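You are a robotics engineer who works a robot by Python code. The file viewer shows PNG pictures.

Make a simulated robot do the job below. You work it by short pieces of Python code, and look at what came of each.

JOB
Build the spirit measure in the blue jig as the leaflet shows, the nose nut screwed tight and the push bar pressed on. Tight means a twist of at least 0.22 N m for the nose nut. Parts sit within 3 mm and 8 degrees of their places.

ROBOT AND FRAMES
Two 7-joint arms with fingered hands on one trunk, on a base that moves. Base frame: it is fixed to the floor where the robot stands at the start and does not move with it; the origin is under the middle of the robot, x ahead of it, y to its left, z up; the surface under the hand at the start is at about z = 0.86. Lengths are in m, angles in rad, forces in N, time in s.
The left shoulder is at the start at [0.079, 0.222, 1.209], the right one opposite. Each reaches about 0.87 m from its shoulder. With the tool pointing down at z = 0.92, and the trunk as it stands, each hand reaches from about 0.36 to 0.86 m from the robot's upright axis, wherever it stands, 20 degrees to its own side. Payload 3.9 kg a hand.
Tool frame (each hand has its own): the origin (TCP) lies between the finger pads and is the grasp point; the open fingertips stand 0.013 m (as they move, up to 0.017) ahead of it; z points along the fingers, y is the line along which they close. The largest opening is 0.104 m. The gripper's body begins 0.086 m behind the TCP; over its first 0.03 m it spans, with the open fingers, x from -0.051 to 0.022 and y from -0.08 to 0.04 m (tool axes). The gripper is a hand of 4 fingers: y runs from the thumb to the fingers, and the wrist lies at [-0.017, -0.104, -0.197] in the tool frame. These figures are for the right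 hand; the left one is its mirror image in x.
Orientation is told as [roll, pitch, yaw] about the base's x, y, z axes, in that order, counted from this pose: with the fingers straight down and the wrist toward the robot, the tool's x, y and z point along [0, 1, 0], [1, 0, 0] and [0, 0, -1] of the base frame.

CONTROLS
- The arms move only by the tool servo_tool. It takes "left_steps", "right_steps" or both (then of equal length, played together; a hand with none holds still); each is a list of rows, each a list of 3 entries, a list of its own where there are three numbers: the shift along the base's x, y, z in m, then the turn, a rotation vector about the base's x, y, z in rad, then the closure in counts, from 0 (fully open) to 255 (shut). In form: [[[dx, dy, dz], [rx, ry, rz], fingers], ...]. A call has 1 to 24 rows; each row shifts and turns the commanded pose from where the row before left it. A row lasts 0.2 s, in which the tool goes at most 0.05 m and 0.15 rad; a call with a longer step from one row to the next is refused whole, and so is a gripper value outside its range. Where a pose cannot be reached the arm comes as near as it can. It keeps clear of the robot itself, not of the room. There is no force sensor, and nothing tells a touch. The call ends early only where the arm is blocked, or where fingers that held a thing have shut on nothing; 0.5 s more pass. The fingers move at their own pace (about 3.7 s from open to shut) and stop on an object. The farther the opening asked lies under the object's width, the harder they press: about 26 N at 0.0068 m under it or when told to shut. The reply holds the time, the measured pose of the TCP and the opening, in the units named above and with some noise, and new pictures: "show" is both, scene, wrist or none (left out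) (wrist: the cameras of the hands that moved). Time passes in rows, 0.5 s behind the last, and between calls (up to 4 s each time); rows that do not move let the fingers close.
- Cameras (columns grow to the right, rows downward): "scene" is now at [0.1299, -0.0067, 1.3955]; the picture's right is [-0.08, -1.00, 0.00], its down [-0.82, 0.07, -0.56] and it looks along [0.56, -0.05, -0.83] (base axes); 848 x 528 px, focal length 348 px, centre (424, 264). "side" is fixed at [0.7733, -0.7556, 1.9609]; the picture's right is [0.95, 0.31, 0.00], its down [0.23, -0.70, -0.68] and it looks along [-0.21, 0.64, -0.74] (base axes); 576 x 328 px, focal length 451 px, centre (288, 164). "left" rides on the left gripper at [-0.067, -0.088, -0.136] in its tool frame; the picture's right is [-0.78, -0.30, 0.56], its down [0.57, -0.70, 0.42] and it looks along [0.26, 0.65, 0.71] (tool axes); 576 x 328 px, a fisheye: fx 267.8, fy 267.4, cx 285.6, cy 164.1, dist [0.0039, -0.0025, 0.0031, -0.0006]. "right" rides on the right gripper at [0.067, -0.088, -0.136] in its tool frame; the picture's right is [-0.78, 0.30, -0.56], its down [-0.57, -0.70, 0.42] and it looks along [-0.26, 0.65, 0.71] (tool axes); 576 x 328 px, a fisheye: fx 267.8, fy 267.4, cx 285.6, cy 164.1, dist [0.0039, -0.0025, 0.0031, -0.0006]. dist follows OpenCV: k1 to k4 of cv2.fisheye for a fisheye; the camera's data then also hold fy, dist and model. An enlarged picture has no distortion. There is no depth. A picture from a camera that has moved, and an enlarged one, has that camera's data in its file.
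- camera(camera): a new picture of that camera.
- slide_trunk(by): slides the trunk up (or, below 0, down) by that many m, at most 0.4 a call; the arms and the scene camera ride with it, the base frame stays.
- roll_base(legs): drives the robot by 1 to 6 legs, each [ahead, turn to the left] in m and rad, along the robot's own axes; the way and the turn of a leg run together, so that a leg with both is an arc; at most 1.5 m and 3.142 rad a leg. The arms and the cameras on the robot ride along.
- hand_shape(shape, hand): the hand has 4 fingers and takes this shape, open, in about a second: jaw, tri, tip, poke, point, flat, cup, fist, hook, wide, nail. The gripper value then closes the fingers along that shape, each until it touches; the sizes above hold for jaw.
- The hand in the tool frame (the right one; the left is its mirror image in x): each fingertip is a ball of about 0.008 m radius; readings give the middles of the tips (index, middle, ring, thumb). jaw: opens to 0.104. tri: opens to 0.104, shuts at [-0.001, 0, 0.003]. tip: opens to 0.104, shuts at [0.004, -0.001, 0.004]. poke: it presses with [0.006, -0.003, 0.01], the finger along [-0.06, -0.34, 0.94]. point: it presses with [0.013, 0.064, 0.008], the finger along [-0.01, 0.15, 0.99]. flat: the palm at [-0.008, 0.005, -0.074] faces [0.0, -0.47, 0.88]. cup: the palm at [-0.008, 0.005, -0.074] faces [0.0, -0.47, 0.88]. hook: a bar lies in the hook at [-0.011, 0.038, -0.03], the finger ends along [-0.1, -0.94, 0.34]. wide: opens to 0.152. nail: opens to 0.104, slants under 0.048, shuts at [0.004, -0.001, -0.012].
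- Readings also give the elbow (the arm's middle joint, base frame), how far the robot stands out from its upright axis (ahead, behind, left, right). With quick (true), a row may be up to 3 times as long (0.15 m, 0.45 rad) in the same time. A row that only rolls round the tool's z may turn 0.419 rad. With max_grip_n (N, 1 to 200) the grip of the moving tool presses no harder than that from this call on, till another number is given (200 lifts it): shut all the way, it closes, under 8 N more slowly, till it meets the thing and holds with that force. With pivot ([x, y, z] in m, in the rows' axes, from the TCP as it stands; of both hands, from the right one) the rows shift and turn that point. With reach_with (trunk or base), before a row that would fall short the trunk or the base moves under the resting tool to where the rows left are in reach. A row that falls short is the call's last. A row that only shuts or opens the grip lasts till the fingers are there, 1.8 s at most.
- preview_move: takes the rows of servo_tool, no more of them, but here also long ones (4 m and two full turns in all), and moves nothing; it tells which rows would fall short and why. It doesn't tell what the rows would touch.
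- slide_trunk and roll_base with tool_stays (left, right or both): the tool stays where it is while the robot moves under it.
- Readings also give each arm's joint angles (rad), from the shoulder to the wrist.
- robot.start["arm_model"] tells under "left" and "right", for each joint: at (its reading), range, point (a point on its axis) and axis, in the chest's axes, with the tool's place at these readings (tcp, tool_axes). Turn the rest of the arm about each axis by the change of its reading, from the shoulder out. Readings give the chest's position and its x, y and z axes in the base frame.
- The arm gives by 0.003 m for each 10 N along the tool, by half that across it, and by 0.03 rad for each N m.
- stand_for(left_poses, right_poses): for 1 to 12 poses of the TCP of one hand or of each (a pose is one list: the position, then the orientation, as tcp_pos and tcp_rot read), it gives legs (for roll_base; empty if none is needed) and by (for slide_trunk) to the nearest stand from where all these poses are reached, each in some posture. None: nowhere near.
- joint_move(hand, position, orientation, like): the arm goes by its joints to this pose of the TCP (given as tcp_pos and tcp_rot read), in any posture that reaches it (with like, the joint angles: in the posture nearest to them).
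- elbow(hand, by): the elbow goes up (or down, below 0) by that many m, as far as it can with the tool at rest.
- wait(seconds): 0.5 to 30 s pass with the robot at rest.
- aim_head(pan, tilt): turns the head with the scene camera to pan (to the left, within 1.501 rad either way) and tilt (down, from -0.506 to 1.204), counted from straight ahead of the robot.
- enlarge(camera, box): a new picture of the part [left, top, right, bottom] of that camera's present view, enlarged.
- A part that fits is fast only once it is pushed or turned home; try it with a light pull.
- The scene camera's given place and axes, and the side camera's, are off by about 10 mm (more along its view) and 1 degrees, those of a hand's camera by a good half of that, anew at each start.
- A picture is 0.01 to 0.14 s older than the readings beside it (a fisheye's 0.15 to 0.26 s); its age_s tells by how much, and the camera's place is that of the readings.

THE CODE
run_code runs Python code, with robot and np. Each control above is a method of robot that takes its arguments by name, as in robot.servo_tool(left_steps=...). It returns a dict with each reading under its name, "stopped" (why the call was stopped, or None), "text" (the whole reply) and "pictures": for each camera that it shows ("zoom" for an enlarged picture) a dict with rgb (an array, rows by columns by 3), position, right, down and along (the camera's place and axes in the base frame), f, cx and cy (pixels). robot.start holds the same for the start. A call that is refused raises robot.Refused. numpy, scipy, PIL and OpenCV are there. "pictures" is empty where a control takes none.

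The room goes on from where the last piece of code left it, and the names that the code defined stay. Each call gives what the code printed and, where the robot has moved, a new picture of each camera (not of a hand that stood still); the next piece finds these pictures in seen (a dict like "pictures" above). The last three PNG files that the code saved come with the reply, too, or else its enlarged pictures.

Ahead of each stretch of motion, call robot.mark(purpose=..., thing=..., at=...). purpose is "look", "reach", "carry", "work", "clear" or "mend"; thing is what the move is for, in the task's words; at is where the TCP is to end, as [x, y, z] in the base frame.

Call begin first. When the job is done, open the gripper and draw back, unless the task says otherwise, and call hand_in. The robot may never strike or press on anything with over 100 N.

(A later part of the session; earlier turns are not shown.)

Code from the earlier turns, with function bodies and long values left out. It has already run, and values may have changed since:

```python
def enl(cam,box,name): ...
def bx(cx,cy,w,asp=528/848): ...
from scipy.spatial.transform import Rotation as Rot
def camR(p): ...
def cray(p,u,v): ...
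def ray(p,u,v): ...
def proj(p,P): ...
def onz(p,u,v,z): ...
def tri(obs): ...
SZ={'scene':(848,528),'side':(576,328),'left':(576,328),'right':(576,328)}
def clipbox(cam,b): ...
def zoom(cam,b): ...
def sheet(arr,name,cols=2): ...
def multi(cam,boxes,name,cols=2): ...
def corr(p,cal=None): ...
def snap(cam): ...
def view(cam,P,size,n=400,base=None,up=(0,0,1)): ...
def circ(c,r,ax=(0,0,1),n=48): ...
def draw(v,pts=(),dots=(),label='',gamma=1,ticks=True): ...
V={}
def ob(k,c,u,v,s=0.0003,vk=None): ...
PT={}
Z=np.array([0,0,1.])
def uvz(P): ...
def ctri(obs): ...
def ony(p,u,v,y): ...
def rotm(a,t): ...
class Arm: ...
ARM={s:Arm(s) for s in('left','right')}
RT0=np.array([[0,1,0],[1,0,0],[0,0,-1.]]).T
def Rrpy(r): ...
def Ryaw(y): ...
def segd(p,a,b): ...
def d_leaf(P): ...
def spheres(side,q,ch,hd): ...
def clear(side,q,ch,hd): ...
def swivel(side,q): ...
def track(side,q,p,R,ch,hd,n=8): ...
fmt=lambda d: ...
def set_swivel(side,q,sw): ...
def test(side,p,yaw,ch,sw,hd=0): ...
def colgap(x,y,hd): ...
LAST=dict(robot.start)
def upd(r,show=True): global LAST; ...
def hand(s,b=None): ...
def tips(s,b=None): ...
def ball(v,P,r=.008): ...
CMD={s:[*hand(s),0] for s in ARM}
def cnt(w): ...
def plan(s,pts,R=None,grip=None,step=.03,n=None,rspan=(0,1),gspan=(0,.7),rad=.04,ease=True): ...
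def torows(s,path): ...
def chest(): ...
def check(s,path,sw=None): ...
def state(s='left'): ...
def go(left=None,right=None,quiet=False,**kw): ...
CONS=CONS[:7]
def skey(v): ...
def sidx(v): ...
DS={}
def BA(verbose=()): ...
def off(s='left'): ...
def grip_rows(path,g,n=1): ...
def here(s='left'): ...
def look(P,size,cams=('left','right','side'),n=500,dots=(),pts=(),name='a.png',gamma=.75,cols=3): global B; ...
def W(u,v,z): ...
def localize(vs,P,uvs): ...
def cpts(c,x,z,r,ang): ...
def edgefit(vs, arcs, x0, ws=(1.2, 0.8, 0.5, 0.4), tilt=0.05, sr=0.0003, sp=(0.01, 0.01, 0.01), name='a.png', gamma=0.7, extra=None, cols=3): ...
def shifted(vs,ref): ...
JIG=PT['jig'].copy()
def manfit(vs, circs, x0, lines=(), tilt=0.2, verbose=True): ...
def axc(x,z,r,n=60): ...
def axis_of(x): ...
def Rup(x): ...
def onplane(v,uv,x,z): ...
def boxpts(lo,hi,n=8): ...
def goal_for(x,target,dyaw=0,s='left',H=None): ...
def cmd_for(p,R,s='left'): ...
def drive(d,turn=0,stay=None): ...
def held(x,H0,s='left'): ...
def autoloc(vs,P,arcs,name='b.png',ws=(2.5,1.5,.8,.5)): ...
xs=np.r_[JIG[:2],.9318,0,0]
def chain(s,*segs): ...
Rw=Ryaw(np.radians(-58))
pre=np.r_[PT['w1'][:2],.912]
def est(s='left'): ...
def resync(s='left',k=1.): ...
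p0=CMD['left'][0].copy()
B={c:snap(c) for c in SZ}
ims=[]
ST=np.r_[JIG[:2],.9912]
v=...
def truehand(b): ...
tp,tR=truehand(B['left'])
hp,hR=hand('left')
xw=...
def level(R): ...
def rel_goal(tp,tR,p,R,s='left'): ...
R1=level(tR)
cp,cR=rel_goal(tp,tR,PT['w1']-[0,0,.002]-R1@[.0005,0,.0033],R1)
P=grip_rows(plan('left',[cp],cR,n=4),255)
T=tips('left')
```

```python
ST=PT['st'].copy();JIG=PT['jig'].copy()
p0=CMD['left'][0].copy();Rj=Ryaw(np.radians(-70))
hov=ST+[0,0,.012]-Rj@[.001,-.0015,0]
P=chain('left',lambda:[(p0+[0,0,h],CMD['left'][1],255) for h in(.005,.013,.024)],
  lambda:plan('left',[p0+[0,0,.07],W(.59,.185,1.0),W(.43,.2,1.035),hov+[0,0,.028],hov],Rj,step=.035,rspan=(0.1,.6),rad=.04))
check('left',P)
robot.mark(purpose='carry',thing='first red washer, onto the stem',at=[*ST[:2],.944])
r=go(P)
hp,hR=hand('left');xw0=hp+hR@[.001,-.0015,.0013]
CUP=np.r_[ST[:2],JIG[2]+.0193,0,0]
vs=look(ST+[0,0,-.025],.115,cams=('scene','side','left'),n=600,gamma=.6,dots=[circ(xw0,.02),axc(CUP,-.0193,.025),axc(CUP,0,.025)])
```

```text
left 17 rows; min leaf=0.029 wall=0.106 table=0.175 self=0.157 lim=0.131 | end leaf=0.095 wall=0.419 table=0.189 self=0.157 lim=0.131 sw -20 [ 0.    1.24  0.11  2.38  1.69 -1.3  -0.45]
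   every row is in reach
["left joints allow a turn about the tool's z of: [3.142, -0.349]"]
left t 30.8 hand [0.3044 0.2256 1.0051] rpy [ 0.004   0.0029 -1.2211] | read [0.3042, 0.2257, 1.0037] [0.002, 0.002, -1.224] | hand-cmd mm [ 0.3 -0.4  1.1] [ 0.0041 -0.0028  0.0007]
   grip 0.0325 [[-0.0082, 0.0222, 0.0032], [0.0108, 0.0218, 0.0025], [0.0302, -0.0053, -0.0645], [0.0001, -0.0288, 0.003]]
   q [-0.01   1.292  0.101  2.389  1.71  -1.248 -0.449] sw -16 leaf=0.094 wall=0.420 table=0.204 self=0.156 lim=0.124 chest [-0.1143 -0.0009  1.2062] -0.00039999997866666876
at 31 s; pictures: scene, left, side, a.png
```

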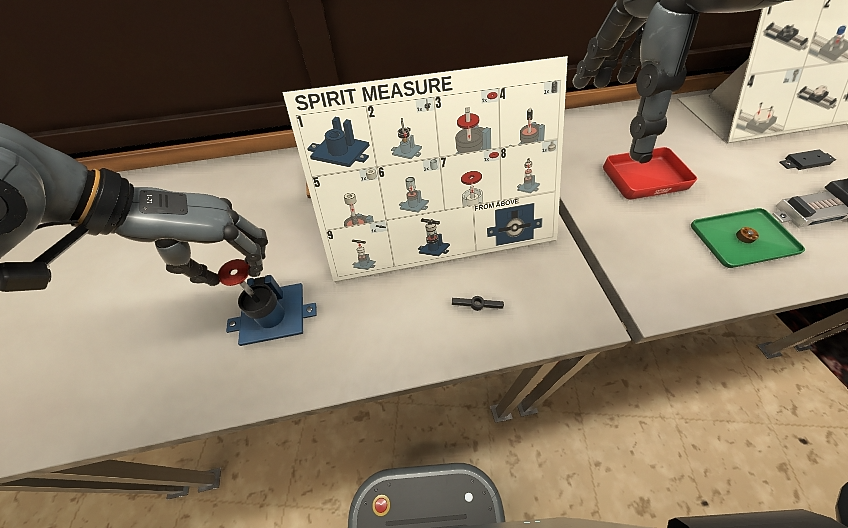

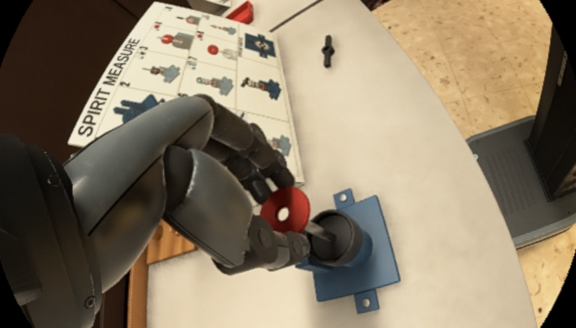

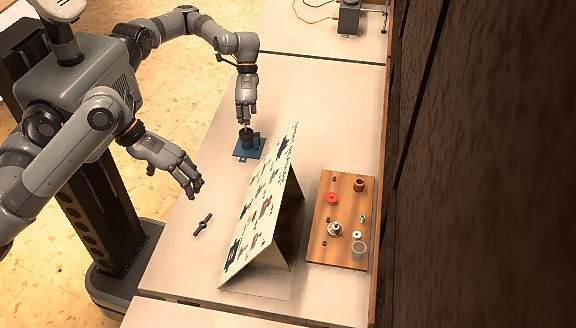

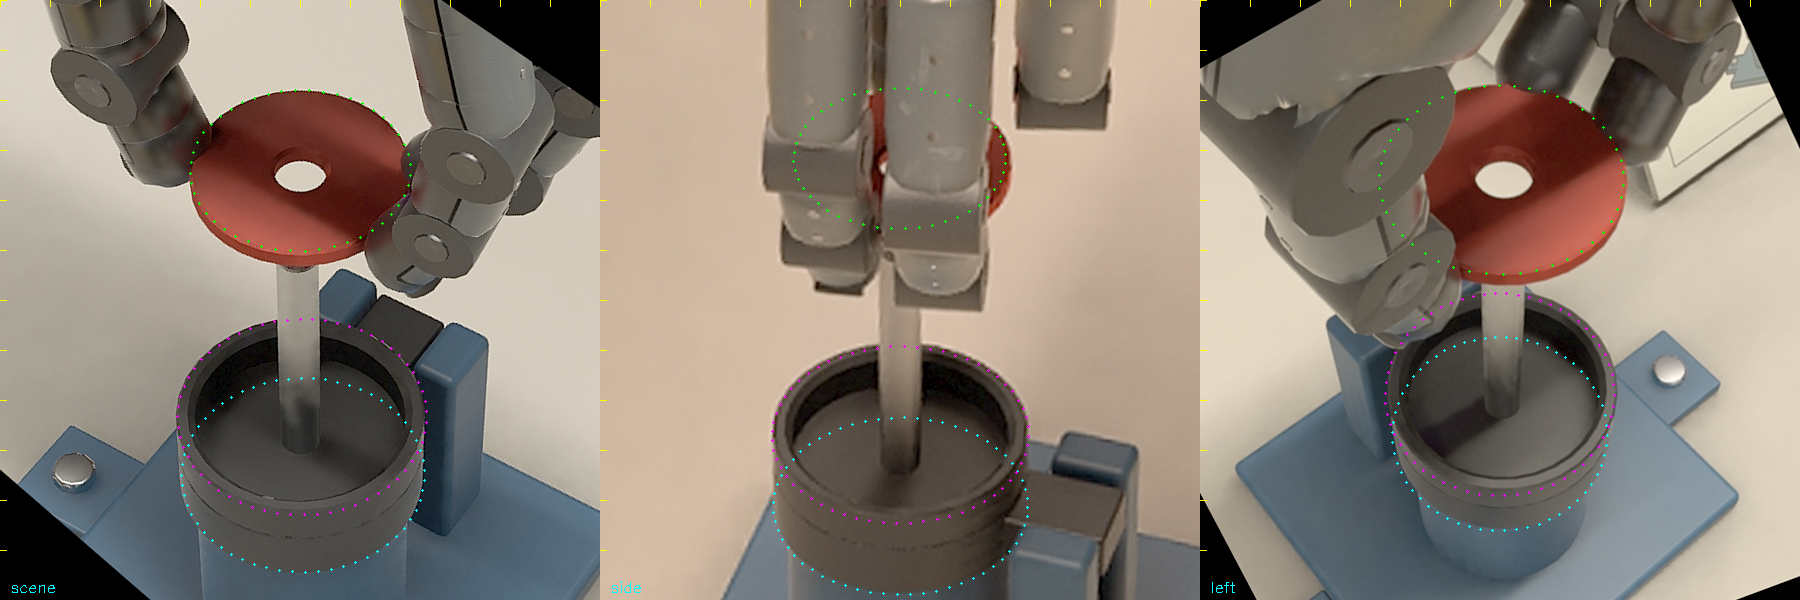

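```python
def down(d,hs,R=None,g=None,s='left',nrot=1):
    p0,R0,g0=CMD[s];R=R0 if R is None else R;rv=Rot.from_matrix(R@R0.T).as_rotvec()
    return [(p0+np.r_[np.array(d[:2])*min(1,(i+1)/nrot),-h],Rot.from_rotvec(rv*min(1,(i+1)/nrot)).as_matrix()@R0,g0 if g is None else g) for i,h in enumerate(hs)]
r=go(down([-.0004,.0003],[.003,.006,.009,.012,.017,.026,.037,.047,.054,.0575]))
vs=look(ST+[0,0,-.045],.10,cams=('scene','side','left'),n=600,gamma=.6)
```

```text
["left joints allow a turn about the tool's z of: [3.142, -0.349]"]
left t 33.1 hand [0.3057 0.2265 0.9461] rpy [ 0.0023  0.0005 -1.2227] | read [0.3023, 0.226, 0.9448] [0.002, 0.002, -1.224] | hand-cmd mm [ 2.   0.1 -0.4] [ 0.0013 -0.002  -0.0009]
   grip 0.0326 [[-0.0082, 0.0222, 0.0032], [0.0108, 0.0218, 0.0025], [0.0302, -0.0053, -0.0645], [0.0, -0.0275, 0.0025]]
   q [-0.058  1.248 -0.038  2.361  1.576 -1.159 -0.515] sw -16 leaf=0.070 wall=0.420 table=0.187 self=0.160 lim=0.152 chest [-0.115  -0.0011  1.2062] -0.00039999997866666876
at 33 s; pictures: scene, left, side, a.png
```

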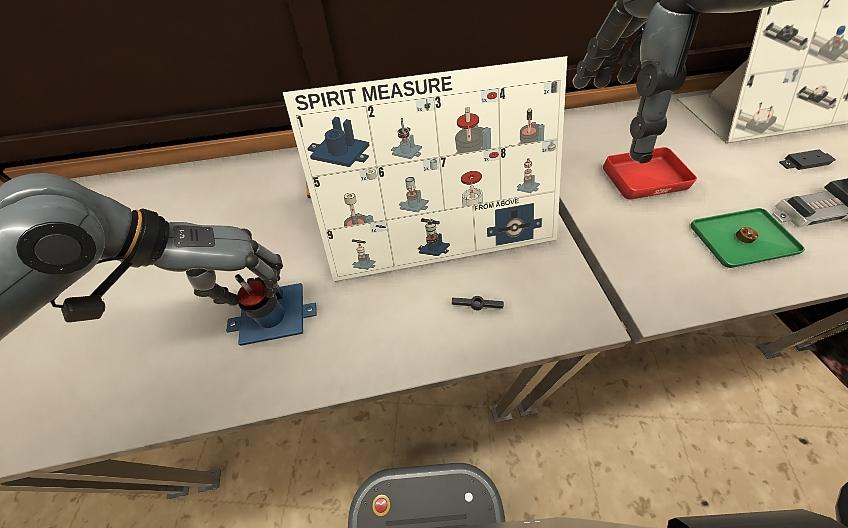

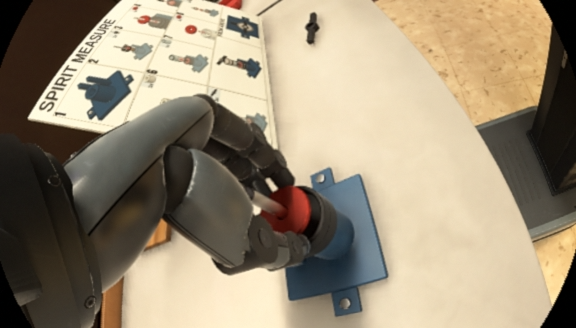

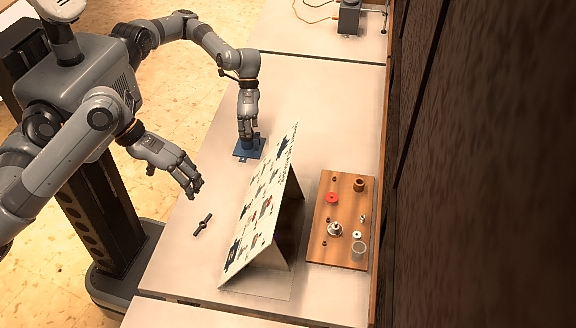

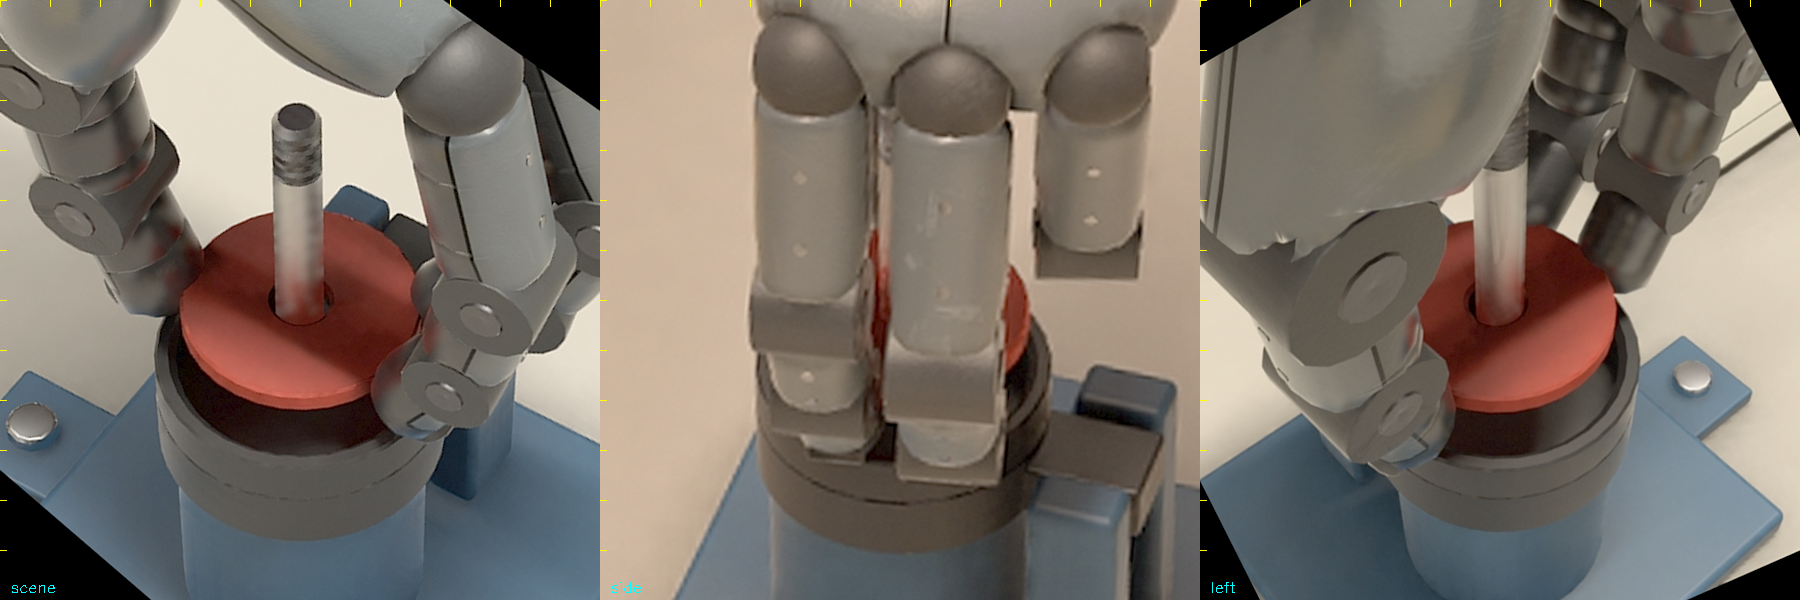

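```python
p0,R0_,_=CMD['left']
Rs=Ryaw(np.radians(-76))
P=chain('left',lambda:[(p0,R0_,cnt(.05))],lambda:plan('left',[p0+[0,0,.075],[.465,.262,1.025]],Rs,cnt(.028),step=.035,rspan=(.4,1),gspan=(.55,1),rad=.035)))
check('left',P)
robot.mark(purpose='clear',thing='first red washer',at=[.465,.262,1.025])
r=go(P)
vs=look(CUP[:3],.08,cams=('scene','side'),n=600,gamma=.7,dots=[axc(CUP,-.0035,.02)])
q=np.array(LAST['left_joint angles']);SP,SR,_=spheres('left',q,*chest())
vv=[view(c,SP[17]+[0,0,-.03],.5,n=800) for c in('side','scene')]
sheet([draw(v,dots=[np.vstack([ball(v,p,r_) for p,r_ in zip(SP[4:],SR[4:])])]) for v in vv],'b.png',2)
```

```text
Traceback (most recent call last):
  File "code37", line 4
    P=chain('left',lambda:[(p0,R0_,cnt(.05))],lambda:plan('left',[p0+[0,0,.075],[.465,.262,1.025]],Rs,cnt(.028),step=.035,rspan=(.4,1),gspan=(.55,1),rad=.035)))
                                                                                                                                                               ^
SyntaxError: unmatched ')'
at 33 s; pictures: none, as the robot has not moved
```

```python
p0,R0_,_=CMD['left']
Rs=Ryaw(np.radians(-76))
P=chain('left',lambda:[(p0,R0_,cnt(.05))],lambda:plan('left',[p0+[0,0,.075],[.465,.262,1.025]],Rs,cnt(.028),step=.035,rspan=(.4,1),gspan=(.55,1),rad=.035))
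check('left',P)
robot.mark(purpose='clear',thing='first red washer',at=[.465,.262,1.025])
r=go(P)
vs=look(CUP[:3],.08,cams=('scene','side'),n=600,gamma=.7,dots=[axc(CUP,-.0035,.02)])
q=np.array(LAST['left_joint angles']);SP,SR,_=spheres('left',q,*chest())
vv=[view(c,SP[17]+[0,0,-.03],.5,n=800) for c in('side','scene')]
sheet([draw(v,dots=[np.vstack([ball(v,p,r_) for p,r_ in zip(SP[4:],SR[4:])])]) for v in vv],'b.png',2)
```

```text
left 9 rows; min leaf=0.046 wall=0.250 table=0.188 self=0.158 lim=0.136 | end leaf=0.047 wall=0.250 table=0.206 self=0.277 lim=0.524 sw -26 [ 0.7   1.08 -0.34  1.68  1.74 -1.48 -0.76]
   every row is in reach
["left joints allow a turn about the tool's z of: [2.269, -3.491]"]
left t 36.3 hand [0.4657 0.2623 1.0243] rpy [ 0.0019 -0.0006 -1.3268] | read [0.4635, 0.2646, 1.0235] [0.002, -0.002, -1.327] | hand-cmd mm [ 0.7  0.3 -0.7] [-0.0001 -0.002  -0.0004]
   grip 0.0286 [[-0.0094, 0.0223, 0.0038], [0.0113, 0.0217, 0.0045], [0.0303, -0.0077, -0.054], [-0.0007, -0.0233, 0.0026]]
   q [ 0.681  1.066 -0.326  1.684  1.717 -1.492 -0.763] sw -27 leaf=0.049 wall=0.251 table=0.203 self=0.276 lim=0.515 chest [-0.116   0.0004  1.209 ] -0.00039999997866666876
at 36 s; pictures: scene, left, side, a.png, b.png
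```

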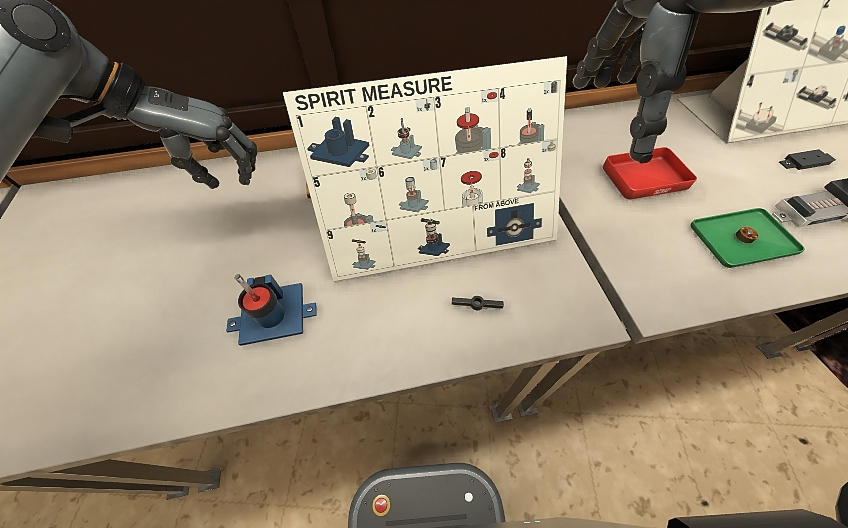

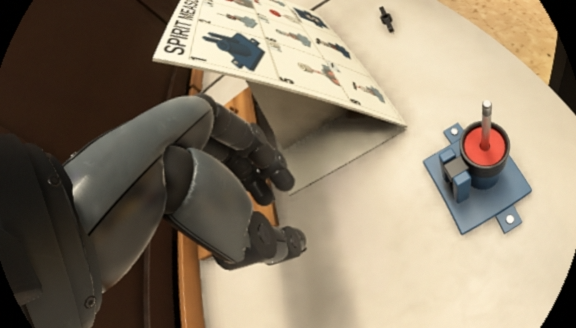

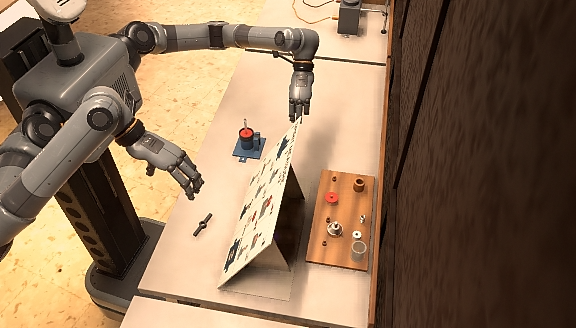

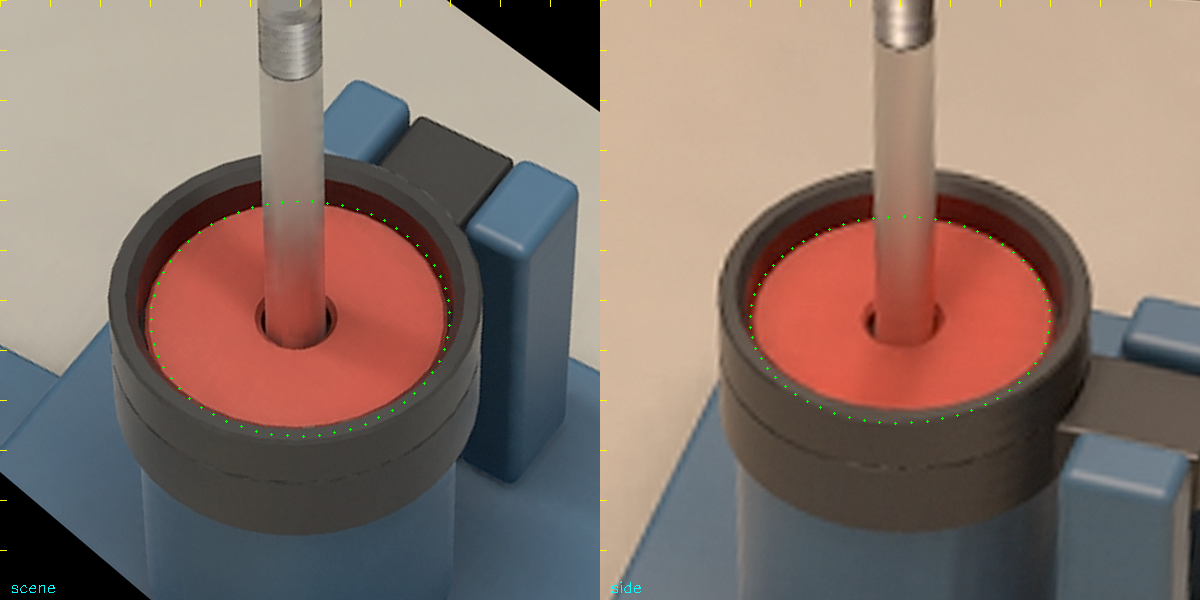

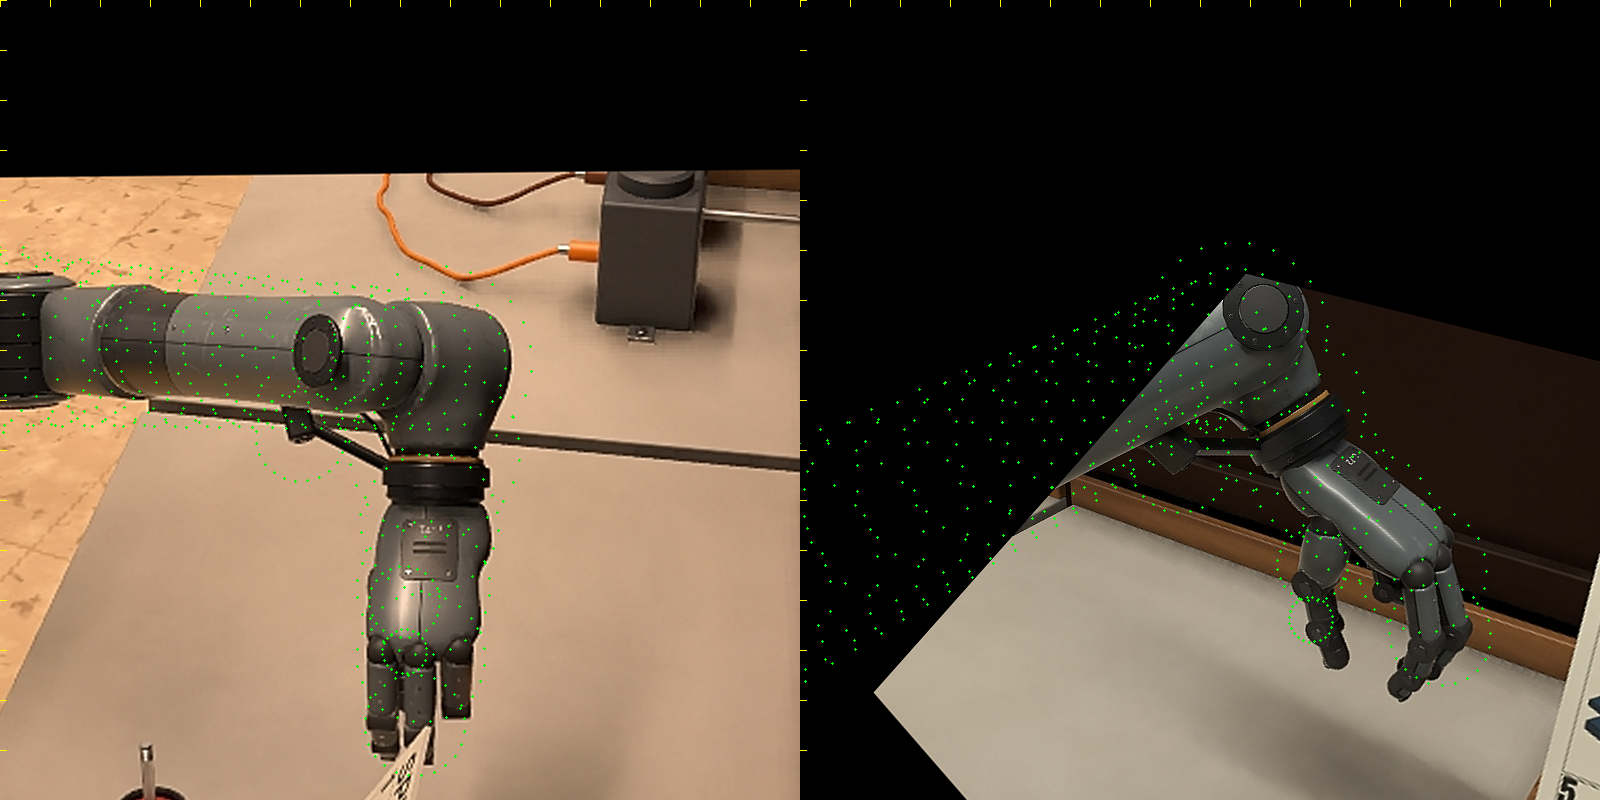

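```python
def drive(d,turn=0,stay=None):
    c0,h0=chest()
    r=upd(robot.roll_base(legs=[[float(d),float(turn)]],**({'tool_stays':stay} if stay else {})),False); c1,h1=chest()
    if r['stopped']: print('STOPPED',r['text'])
    D=rotm(Z,h1-h0)
    for s in ARM:
        if s!=stay:
            p=D@(CMD[s][0]-c0)+c1; p[2]=CMD[s][0][2]; CMD[s]=[p,D@CMD[s][1],CMD[s][2]]
        resync(s,.5)
    print('base',LAST['robot x, y, heading'],c1,round(h1,4),'t',LAST['time']); return r
def check(s,path,sw=None,need=None):
    q=np.array(LAST[s+'_joint angles']);ch,hd=chest();m={};good=True
    for p,R,g in path:
        q,ok=track(s,q,p,R,ch,hd,n=1)
        if sw is not None: q,_=set_swivel(s,q,sw)
        if not ok: print('  no ik at',p);good=False
        for k,v in clear(s,q,ch,hd).items(): m[k]=min(m.get(k,9),v)
    t=robot.preview_move(**{s+'_steps':torows(s,path)})['text'].split('\n')[0]
    print(s,len(path),'rows; min',fmt(m),'| end',fmt(clear(s,q,ch,hd)),'sw',round(swivel(s,q)),np.round(q,2),t)
    return good and 'every row' in t and m['leaf']>(need or .02) and m['wall']>0 and m['lim']>.03
SPR=PT['spring'].copy()
robot.mark(purpose='reach',thing='spring',at=[*SPR[:2],.895])
r=drive(.21)
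pre=np.r_[SPR[:2],.916]-Rs@[.0012,.0018,0]
P=plan('left',[pre+[-.01,.05,.08],pre+[0,0,.04],pre],Rs,step=.03,rad=.04)
if not r['stopped'] and check('left',P):
    r=go(P)
    B={c:snap(c) for c in SZ};ims=[]
    for k in ['w2','white','nut','glass','spring','peg1']:
        V[k+'_c','left']=v=view('left',PT[k],.06,base=B['left']); ims.append(draw(v,pts=[PT[k]],label=k,gamma=.8))
    T=tips('left',B['left'])
    for c in('side','left'):
        v=view(c,SPR+[0,0,.01],.13,base=B[c]);ims.append(draw(v,dots=[ball(v,t,.0075) for t in T[[0,1,3]]]))
    sheet(ims,'a.png',4)
```

```text
base [0.0888, -0.002, -0.006] [ 0.0907 -0.0008  1.2084] -0.001 t 38.5
left 11 rows; min leaf=0.043 wall=0.006 table=0.163 self=0.225 lim=0.524 | end leaf=0.043 wall=0.006 table=0.163 self=0.225 lim=0.793 sw -34 [ 0.94  0.55 -0.73  1.35  1.37 -1.21 -0.62] every row is in reach
["left joints allow a turn about the tool's z of: [0.698, -2.967]"]
left t 41.2 hand [0.7378 0.038  0.9145] rpy [ 0.0014  0.0023 -1.3278] | read [0.7364, 0.0391, 0.9123] [0.001, 0.0, -1.327] | hand-cmd mm [-0.4 -0.1 -1.5] [ 0.0025 -0.0008 -0.0013]
   grip 0.0284 [[-0.0094, 0.0223, 0.0038], [0.0113, 0.0217, 0.0045], [0.0303, -0.0077, -0.054], [-0.0007, -0.0233, 0.0026]]
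   q [ 0.923  0.539 -0.716  1.363  1.351 -1.223 -0.62 ] sw -35 leaf=0.042 wall=0.006 table=0.158 self=0.222 lim=0.784 chest [ 0.0929 -0.0006  1.2083] -0.000899999757000118
at 41 s; pictures: scene, right, left, side, a.png
```

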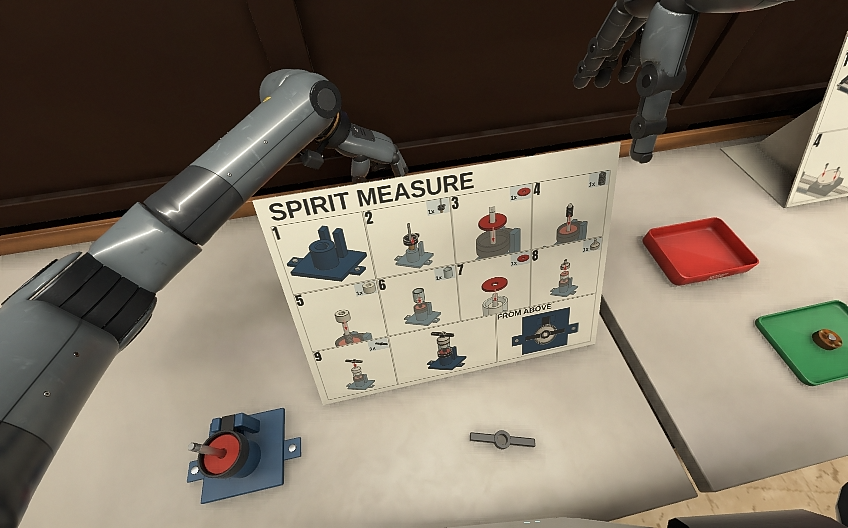

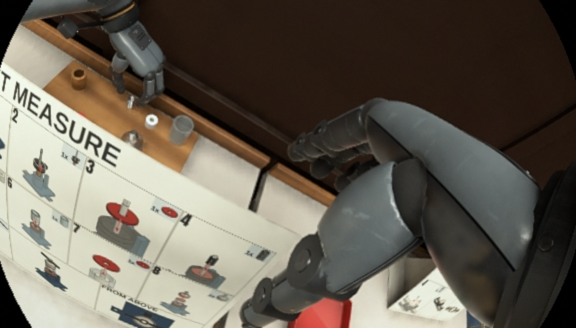

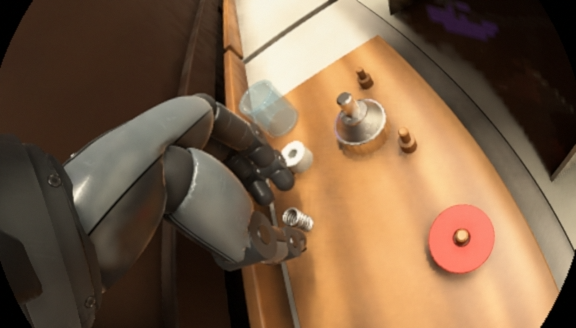

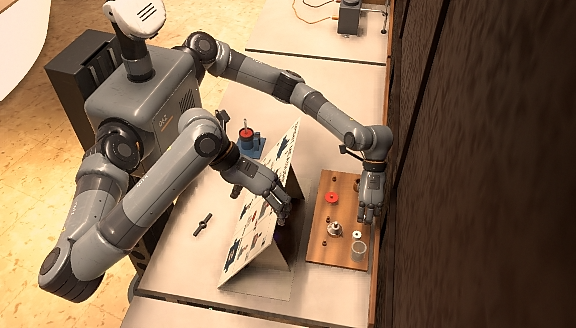

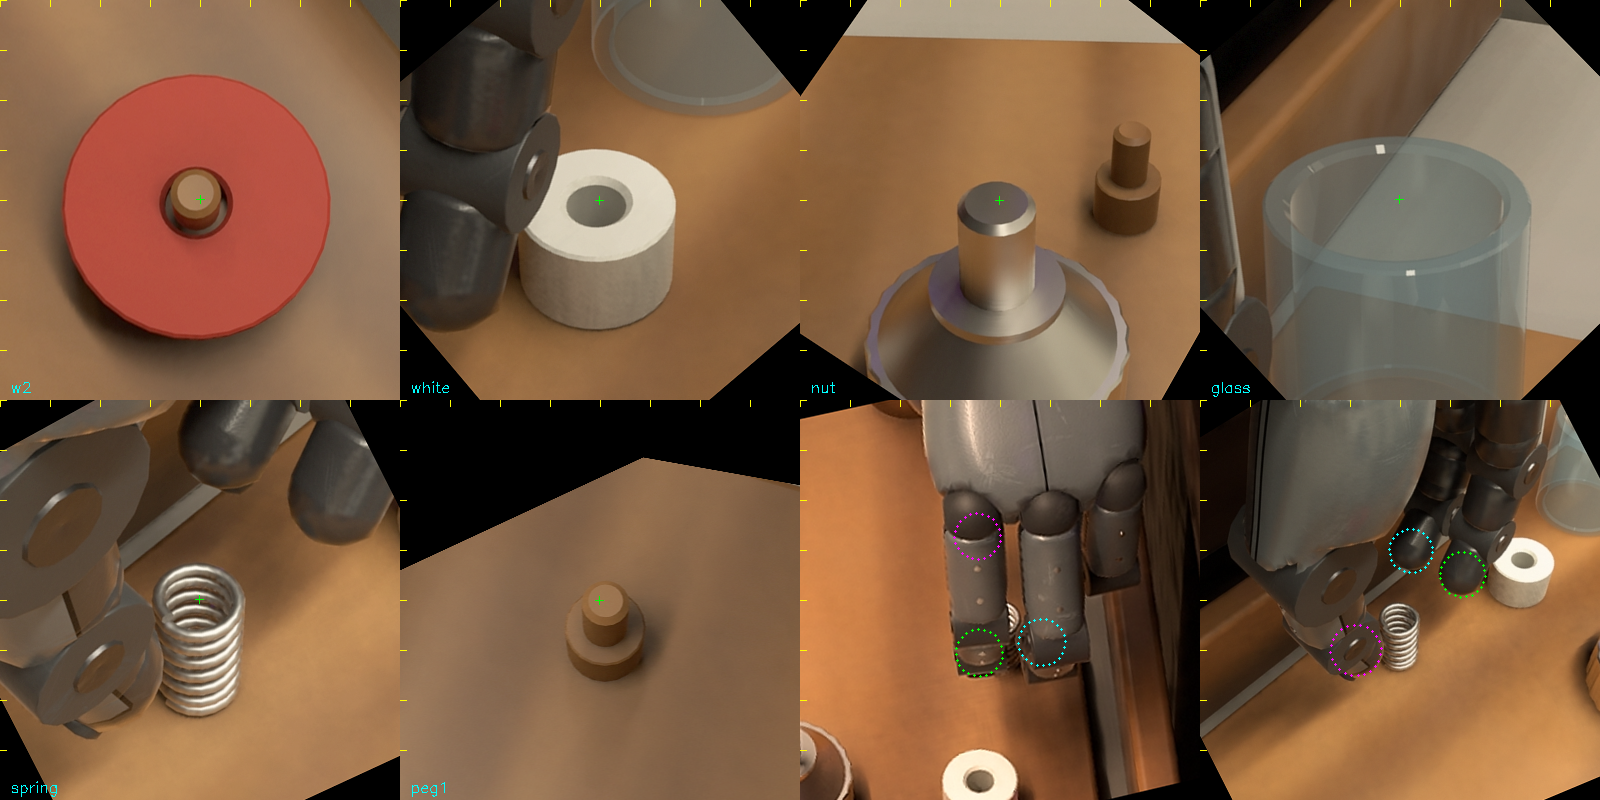

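```python
for k,u,v in [('w2',196.5,204),('white',597,202),('nut',997,203),('glass',1397.5,204),('peg1',605,600)]: ob(k,'left',u,v,.0002,vk=k+'_c')
ob('spring','left',199,602,.0004,vk='spring_c');ob('peg2','left',196,191,.0002,vk='w2_c')
import io,contextlib
def qBA(names):
    f=io.StringIO()
    with contextlib.redirect_stdout(f): BA(names)
    L=f.getvalue().split('\n');print('\n'.join([l for l in L if l.split(' ')[0] in list(names)+['cost','left']]+[l for l in L if 'snap' in l][-1:]))
qBA(['spring','white','glass','glassb'])
tp,tR=truehand(B['left']);print(tp,'spring in tool',tR.T@(PT['spring']-tp))
cp,cR=rel_goal(tp,tR,np.r_[PT['spring'][:2],.8915]-tR@[.0008,.0016,.0036],tR)
print(cp-CMD['left'][0])
if np.linalg.norm((cp-CMD['left'][0])[:2])<.003:
    r=go(grip_rows(plan('left',[cp],cR,n=4),255),max_grip_n=5)
    vs=look(PT['spring']+[0,0,-.003],.07,cams=('left','right','side'),n=600)
```

```text
left [-0.0003 -0.0118 -0.0047  0.0023  0.0027 -0.0064] sd [0.0019 0.0019 0.0019 0.0004 0.0005 0.0005]
glass [ 0.7507 -0.0812  0.9219] sd [0.7 0.6 0.7] res [('si', -0.2, 0.1), ('le', -0.1, 0.1), ('ri', -0.0, -0.1), ('le', -0.0, -0.1), ('le', -0.1, 0.1), ('le', -0.0, -0.1)]
glassb [ 0.7508 -0.0812  0.8768] sd [0.7 0.6 0.9] res [('si', -0.1, -0.2), ('le', -0.0, -0.0), ('ri', 0.1, 0.2)]
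spring [0.7399 0.0366 0.8992] sd [0.6 0.6 0.7] res [('si', -0.1, 0.1), ('le', 0.1, 0.1), ('ri', -0.2, 0.1), ('le', -0.0, -0.0), ('le', -0.2, -0.2)]
white [ 0.736  -0.0228  0.8925] sd [0.6 0.6 0.7] res [('si', 0.1, -0.1), ('le', 0.1, 0.1), ('ri', 0.1, -0.1), ('le', 0.0, 0.0), ('le', 0.0, -0.0), ('le', 0.0, 0.0)]
cost 32.20012508047676
  snap 9 left [0.7378 0.038  0.9145] [-1.1 -0.4  0.7 -0.3 -0.   0.3]
[0.7375 0.0379 0.9148] spring in tool [0.002  0.0019 0.0156]
[ 0.0012  0.     -0.0197]
["left joints allow a turn about the tool's z of: [0.698, -2.967]"]
left t 43.9 hand [0.7414 0.0386 0.8967] rpy [ 0.0034 -0.0004 -1.3284] | read [0.7383, 0.0384, 0.8955] [0.002, 0.0, -1.327] | hand-cmd mm [2.  0.6 0.4] [ 0.0004 -0.0034 -0.002 ]
   grip 0.0048 [[-0.0082, 0.0098, 0.0035], [0.0107, 0.009, 0.0039], [0.0296, -0.0072, -0.0588], [-0.0007, -0.0135, 0.0035]]
   q [ 0.911  0.52  -0.726  1.325  1.344 -1.197 -0.651] sw -35 leaf=0.039 wall=0.004 table=0.153 self=0.220 lim=0.810 chest [ 0.0928 -0.0006  1.2083] -0.0009999996666668668
at 44 s; pictures: scene, left, side, a.png
```

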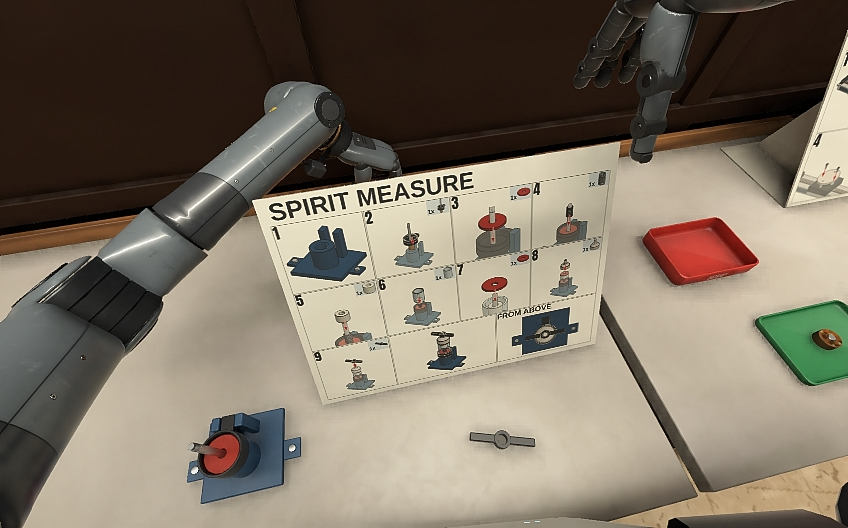

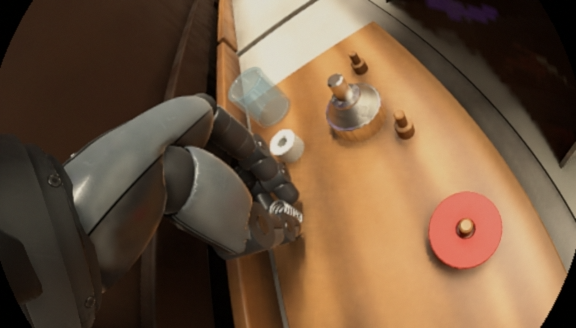

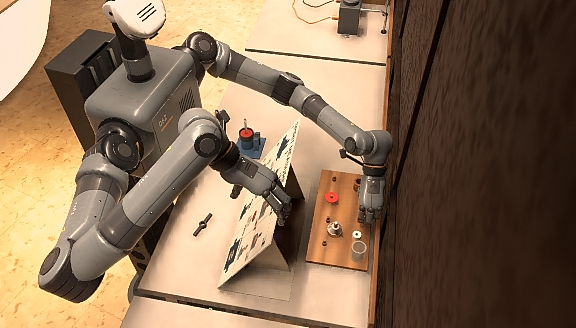

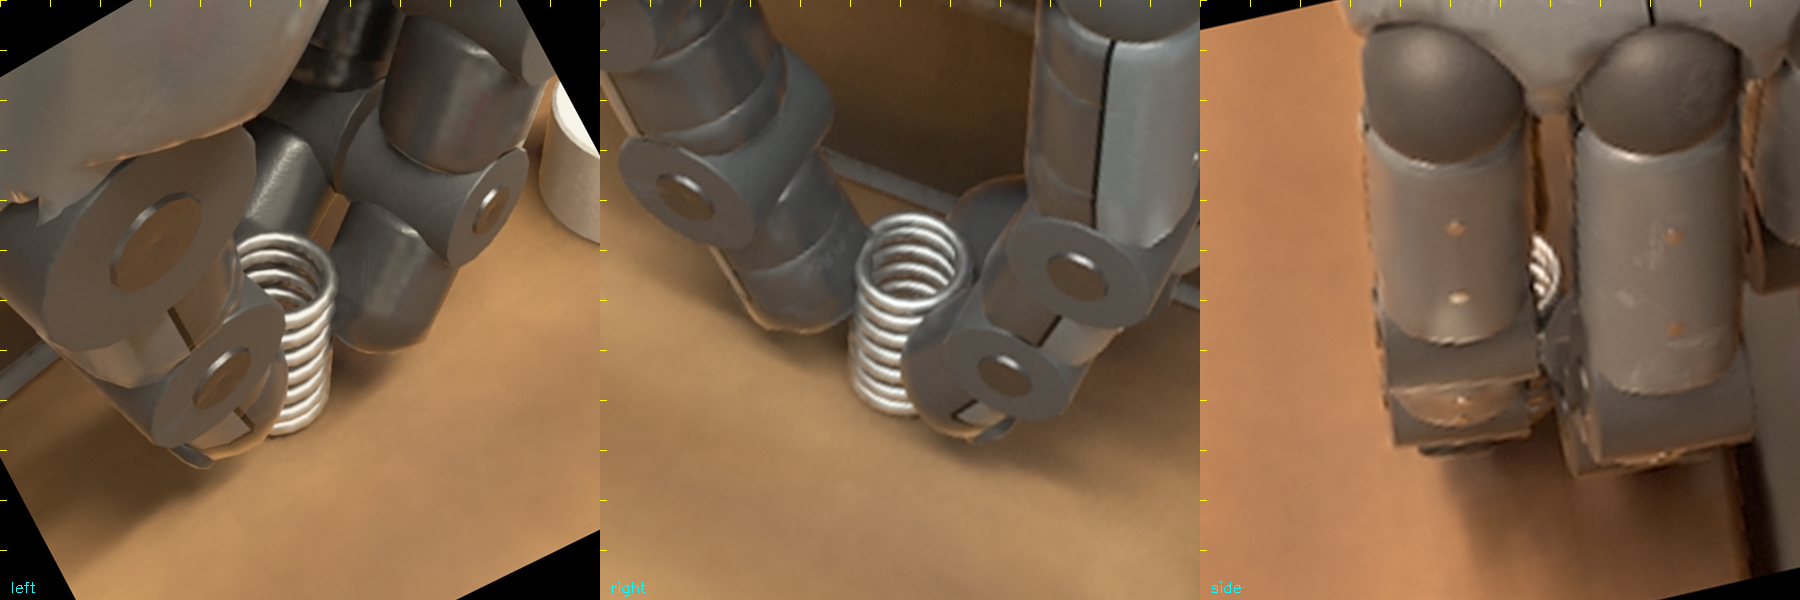

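```python
def carry(hov,Rj,xback,lift=(.004,.012,.024),zc=1.045,via=None,need=.015):
    p0=CMD['left'][0].copy();g=CMD['left'][2];d=xback-chest()[0][0]
    end=np.array([hov[0]-d+.012,hov[1]+.022,zc])
    P=chain('left',lambda:[(p0+[0,0,h],CMD['left'][1],g) for h in lift],
      lambda:plan('left',(via or [np.r_[p0[:2],.965],W(.70,.15,zc-.01)])+[end],Rj,step=.035,rspan=(.6,1),rad=.06))
    if not check('left',P,need=need): print('NOT MOVED');return False
    if go(P)['stopped']: return False
    if drive(d)['stopped']: return False
    P=plan('left',[np.r_[hov[:2],(hov[2]+zc)/2+.005],hov],Rj,n=4,rad=.015)
    if not check('left',P): print('NOT MOVED 2');return False
    return not go(P)['stopped']
Rj=Ryaw(np.radians(-64))
hov=ST+[0,0,.0185+.007]-Rj@[.001,0,0]
robot.mark(purpose='carry',thing='spring, onto the stem',at=[*ST[:2],.948])
if carry(hov,Rj,-.14):
    vs=look(ST+[0,0,.008],.06,cams=('scene','side','left'),n=600,pts=[ST])
```

```text
left 15 rows; min leaf=0.040 wall=0.005 table=0.154 self=0.179 lim=0.247 | end leaf=0.055 wall=0.172 table=0.213 self=0.179 lim=0.247 sw -19 [ 0.13  1.3   0.11  2.27  1.75 -1.32 -0.38] every row is in reach
["left joints allow a turn about the tool's z of: [2.967, -0.698]"]
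left t 47.4 hand [0.547  0.2487 1.0439] rpy [-0.0033  0.0014 -1.1183] | read [0.5455, 0.2491, 1.0426] [-0.002, 0.001, -1.119] | hand-cmd mm [-1.4 -0.7 -1.1] [-0.0002  0.0036 -0.0013]
   grip 0.0047 [[-0.0082, 0.0098, 0.0035], [0.0111, 0.0084, 0.0045], [0.0296, -0.005, -0.0624], [-0.0007, -0.0135, 0.0035]]
   q [ 0.124  1.319  0.11   2.271  1.763 -1.306 -0.379] sw -17 leaf=0.053 wall=0.173 table=0.219 self=0.179 lim=0.242 chest [ 0.0931 -0.0004  1.2081] -0.0009999996666668668
base [-0.1434, -0.0015, 0.001] [-0.1412  0.0002  1.2072] -0.0002 t 49.5
left 4 rows; min leaf=0.100 wall=0.408 table=0.211 self=0.166 lim=0.175 | end leaf=0.100 wall=0.418 table=0.211 self=0.166 lim=0.175 sw -16 [ 0.1   1.3   0.04  2.34  1.67 -1.24 -0.33] every row is in reach
["left joints allow a turn about the tool's z of: [3.142, -0.524]"]
left t 50.8 hand [0.3053 0.228  1.0167] rpy [-0.0021  0.0005 -1.1194] | read [0.3044, 0.2278, 1.0167] [-0.002, -0.001, -1.119] | hand-cmd mm [ 1.6  0.6 -0.8] [-0.0005  0.0021 -0.0023]
   grip 0.0031 [[-0.0082, 0.0098, 0.0035], [0.0111, 0.0084, 0.0045], [0.0304, -0.0052, -0.0633], [-0.0005, -0.0137, 0.0045]]
   q [ 0.093  1.3    0.04   2.339  1.674 -1.237 -0.339] sw -17 leaf=0.099 wall=0.417 table=0.210 self=0.166 lim=0.174 chest [-0.1396 -0.0004  1.208 ] -9.999999966666667e-05
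at 51 s; pictures: scene, right, left, side, a.png
```

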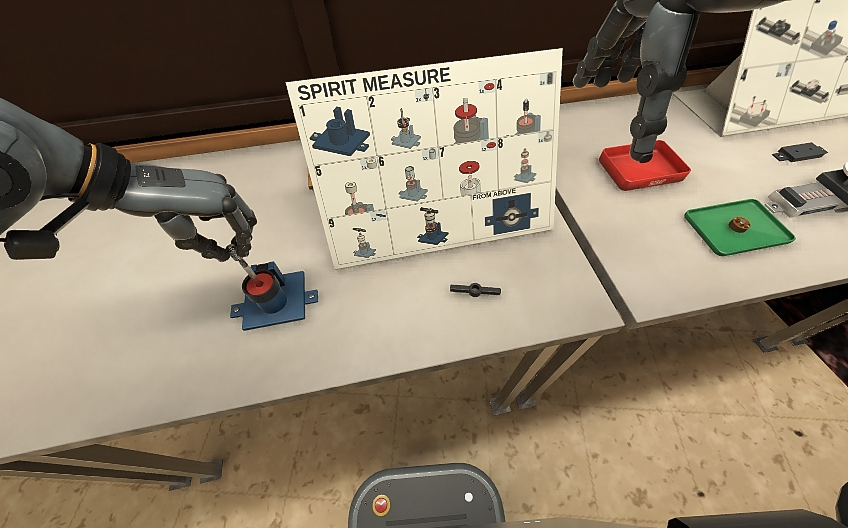

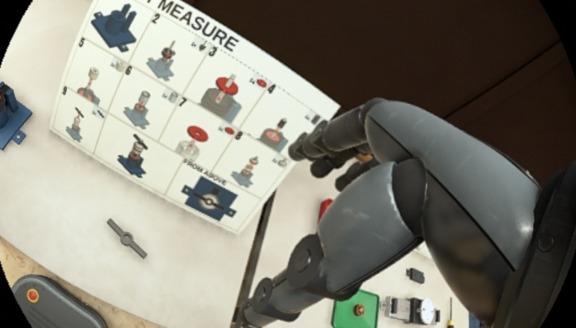

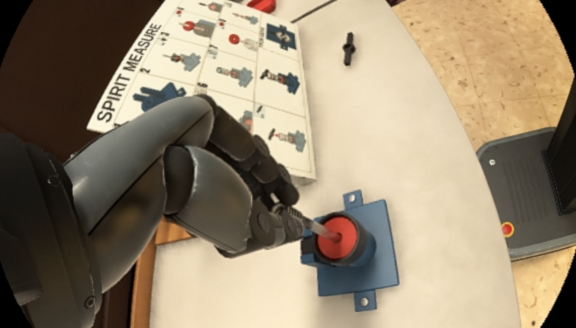

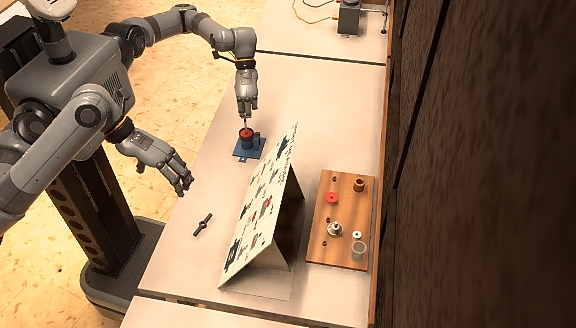

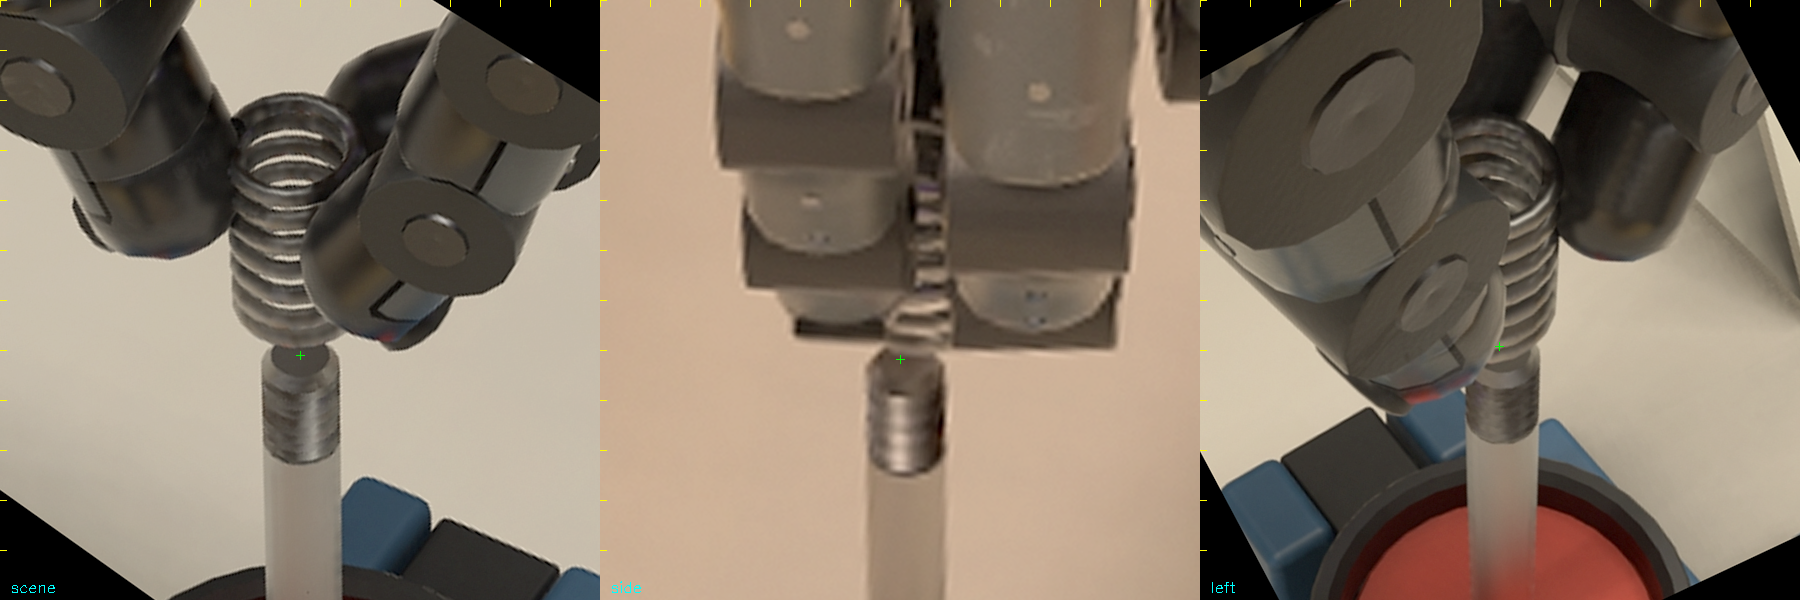

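```python
r=go(down([-.00105,-.00105],[.002,.004,.007,.010,.014,.021,.032,.045,.057,.065,.0695]))
vs=look(ST+[0,0,-.045],.09,cams=('scene','side','left'),n=600,gamma=.6)
```

```text
["left joints allow a turn about the tool's z of: [3.142, -0.698]"]
left t 53.4 hand [0.3041 0.2252 0.9474] rpy [-0.0001  0.0011 -1.1196] | read [0.3037, 0.2267, 0.9472] [-0.001, -0.001, -1.119] | hand-cmd mm [ 1.5 -1.2 -0.6] [ 0.0009  0.0006 -0.0026]
   grip 0.0021 [[-0.008, 0.0094, 0.004], [0.0111, 0.0084, 0.0045], [0.0304, -0.0052, -0.0633], [0.0005, -0.0137, 0.0033]]
   q [ 0.021  1.246 -0.106  2.318  1.517 -1.127 -0.405] sw -16 leaf=0.071 wall=0.418 table=0.188 self=0.168 lim=0.195 chest [-0.1398 -0.0005  1.208 ] -9.999999966666667e-05
at 53 s; pictures: scene, left, side, a.png
```

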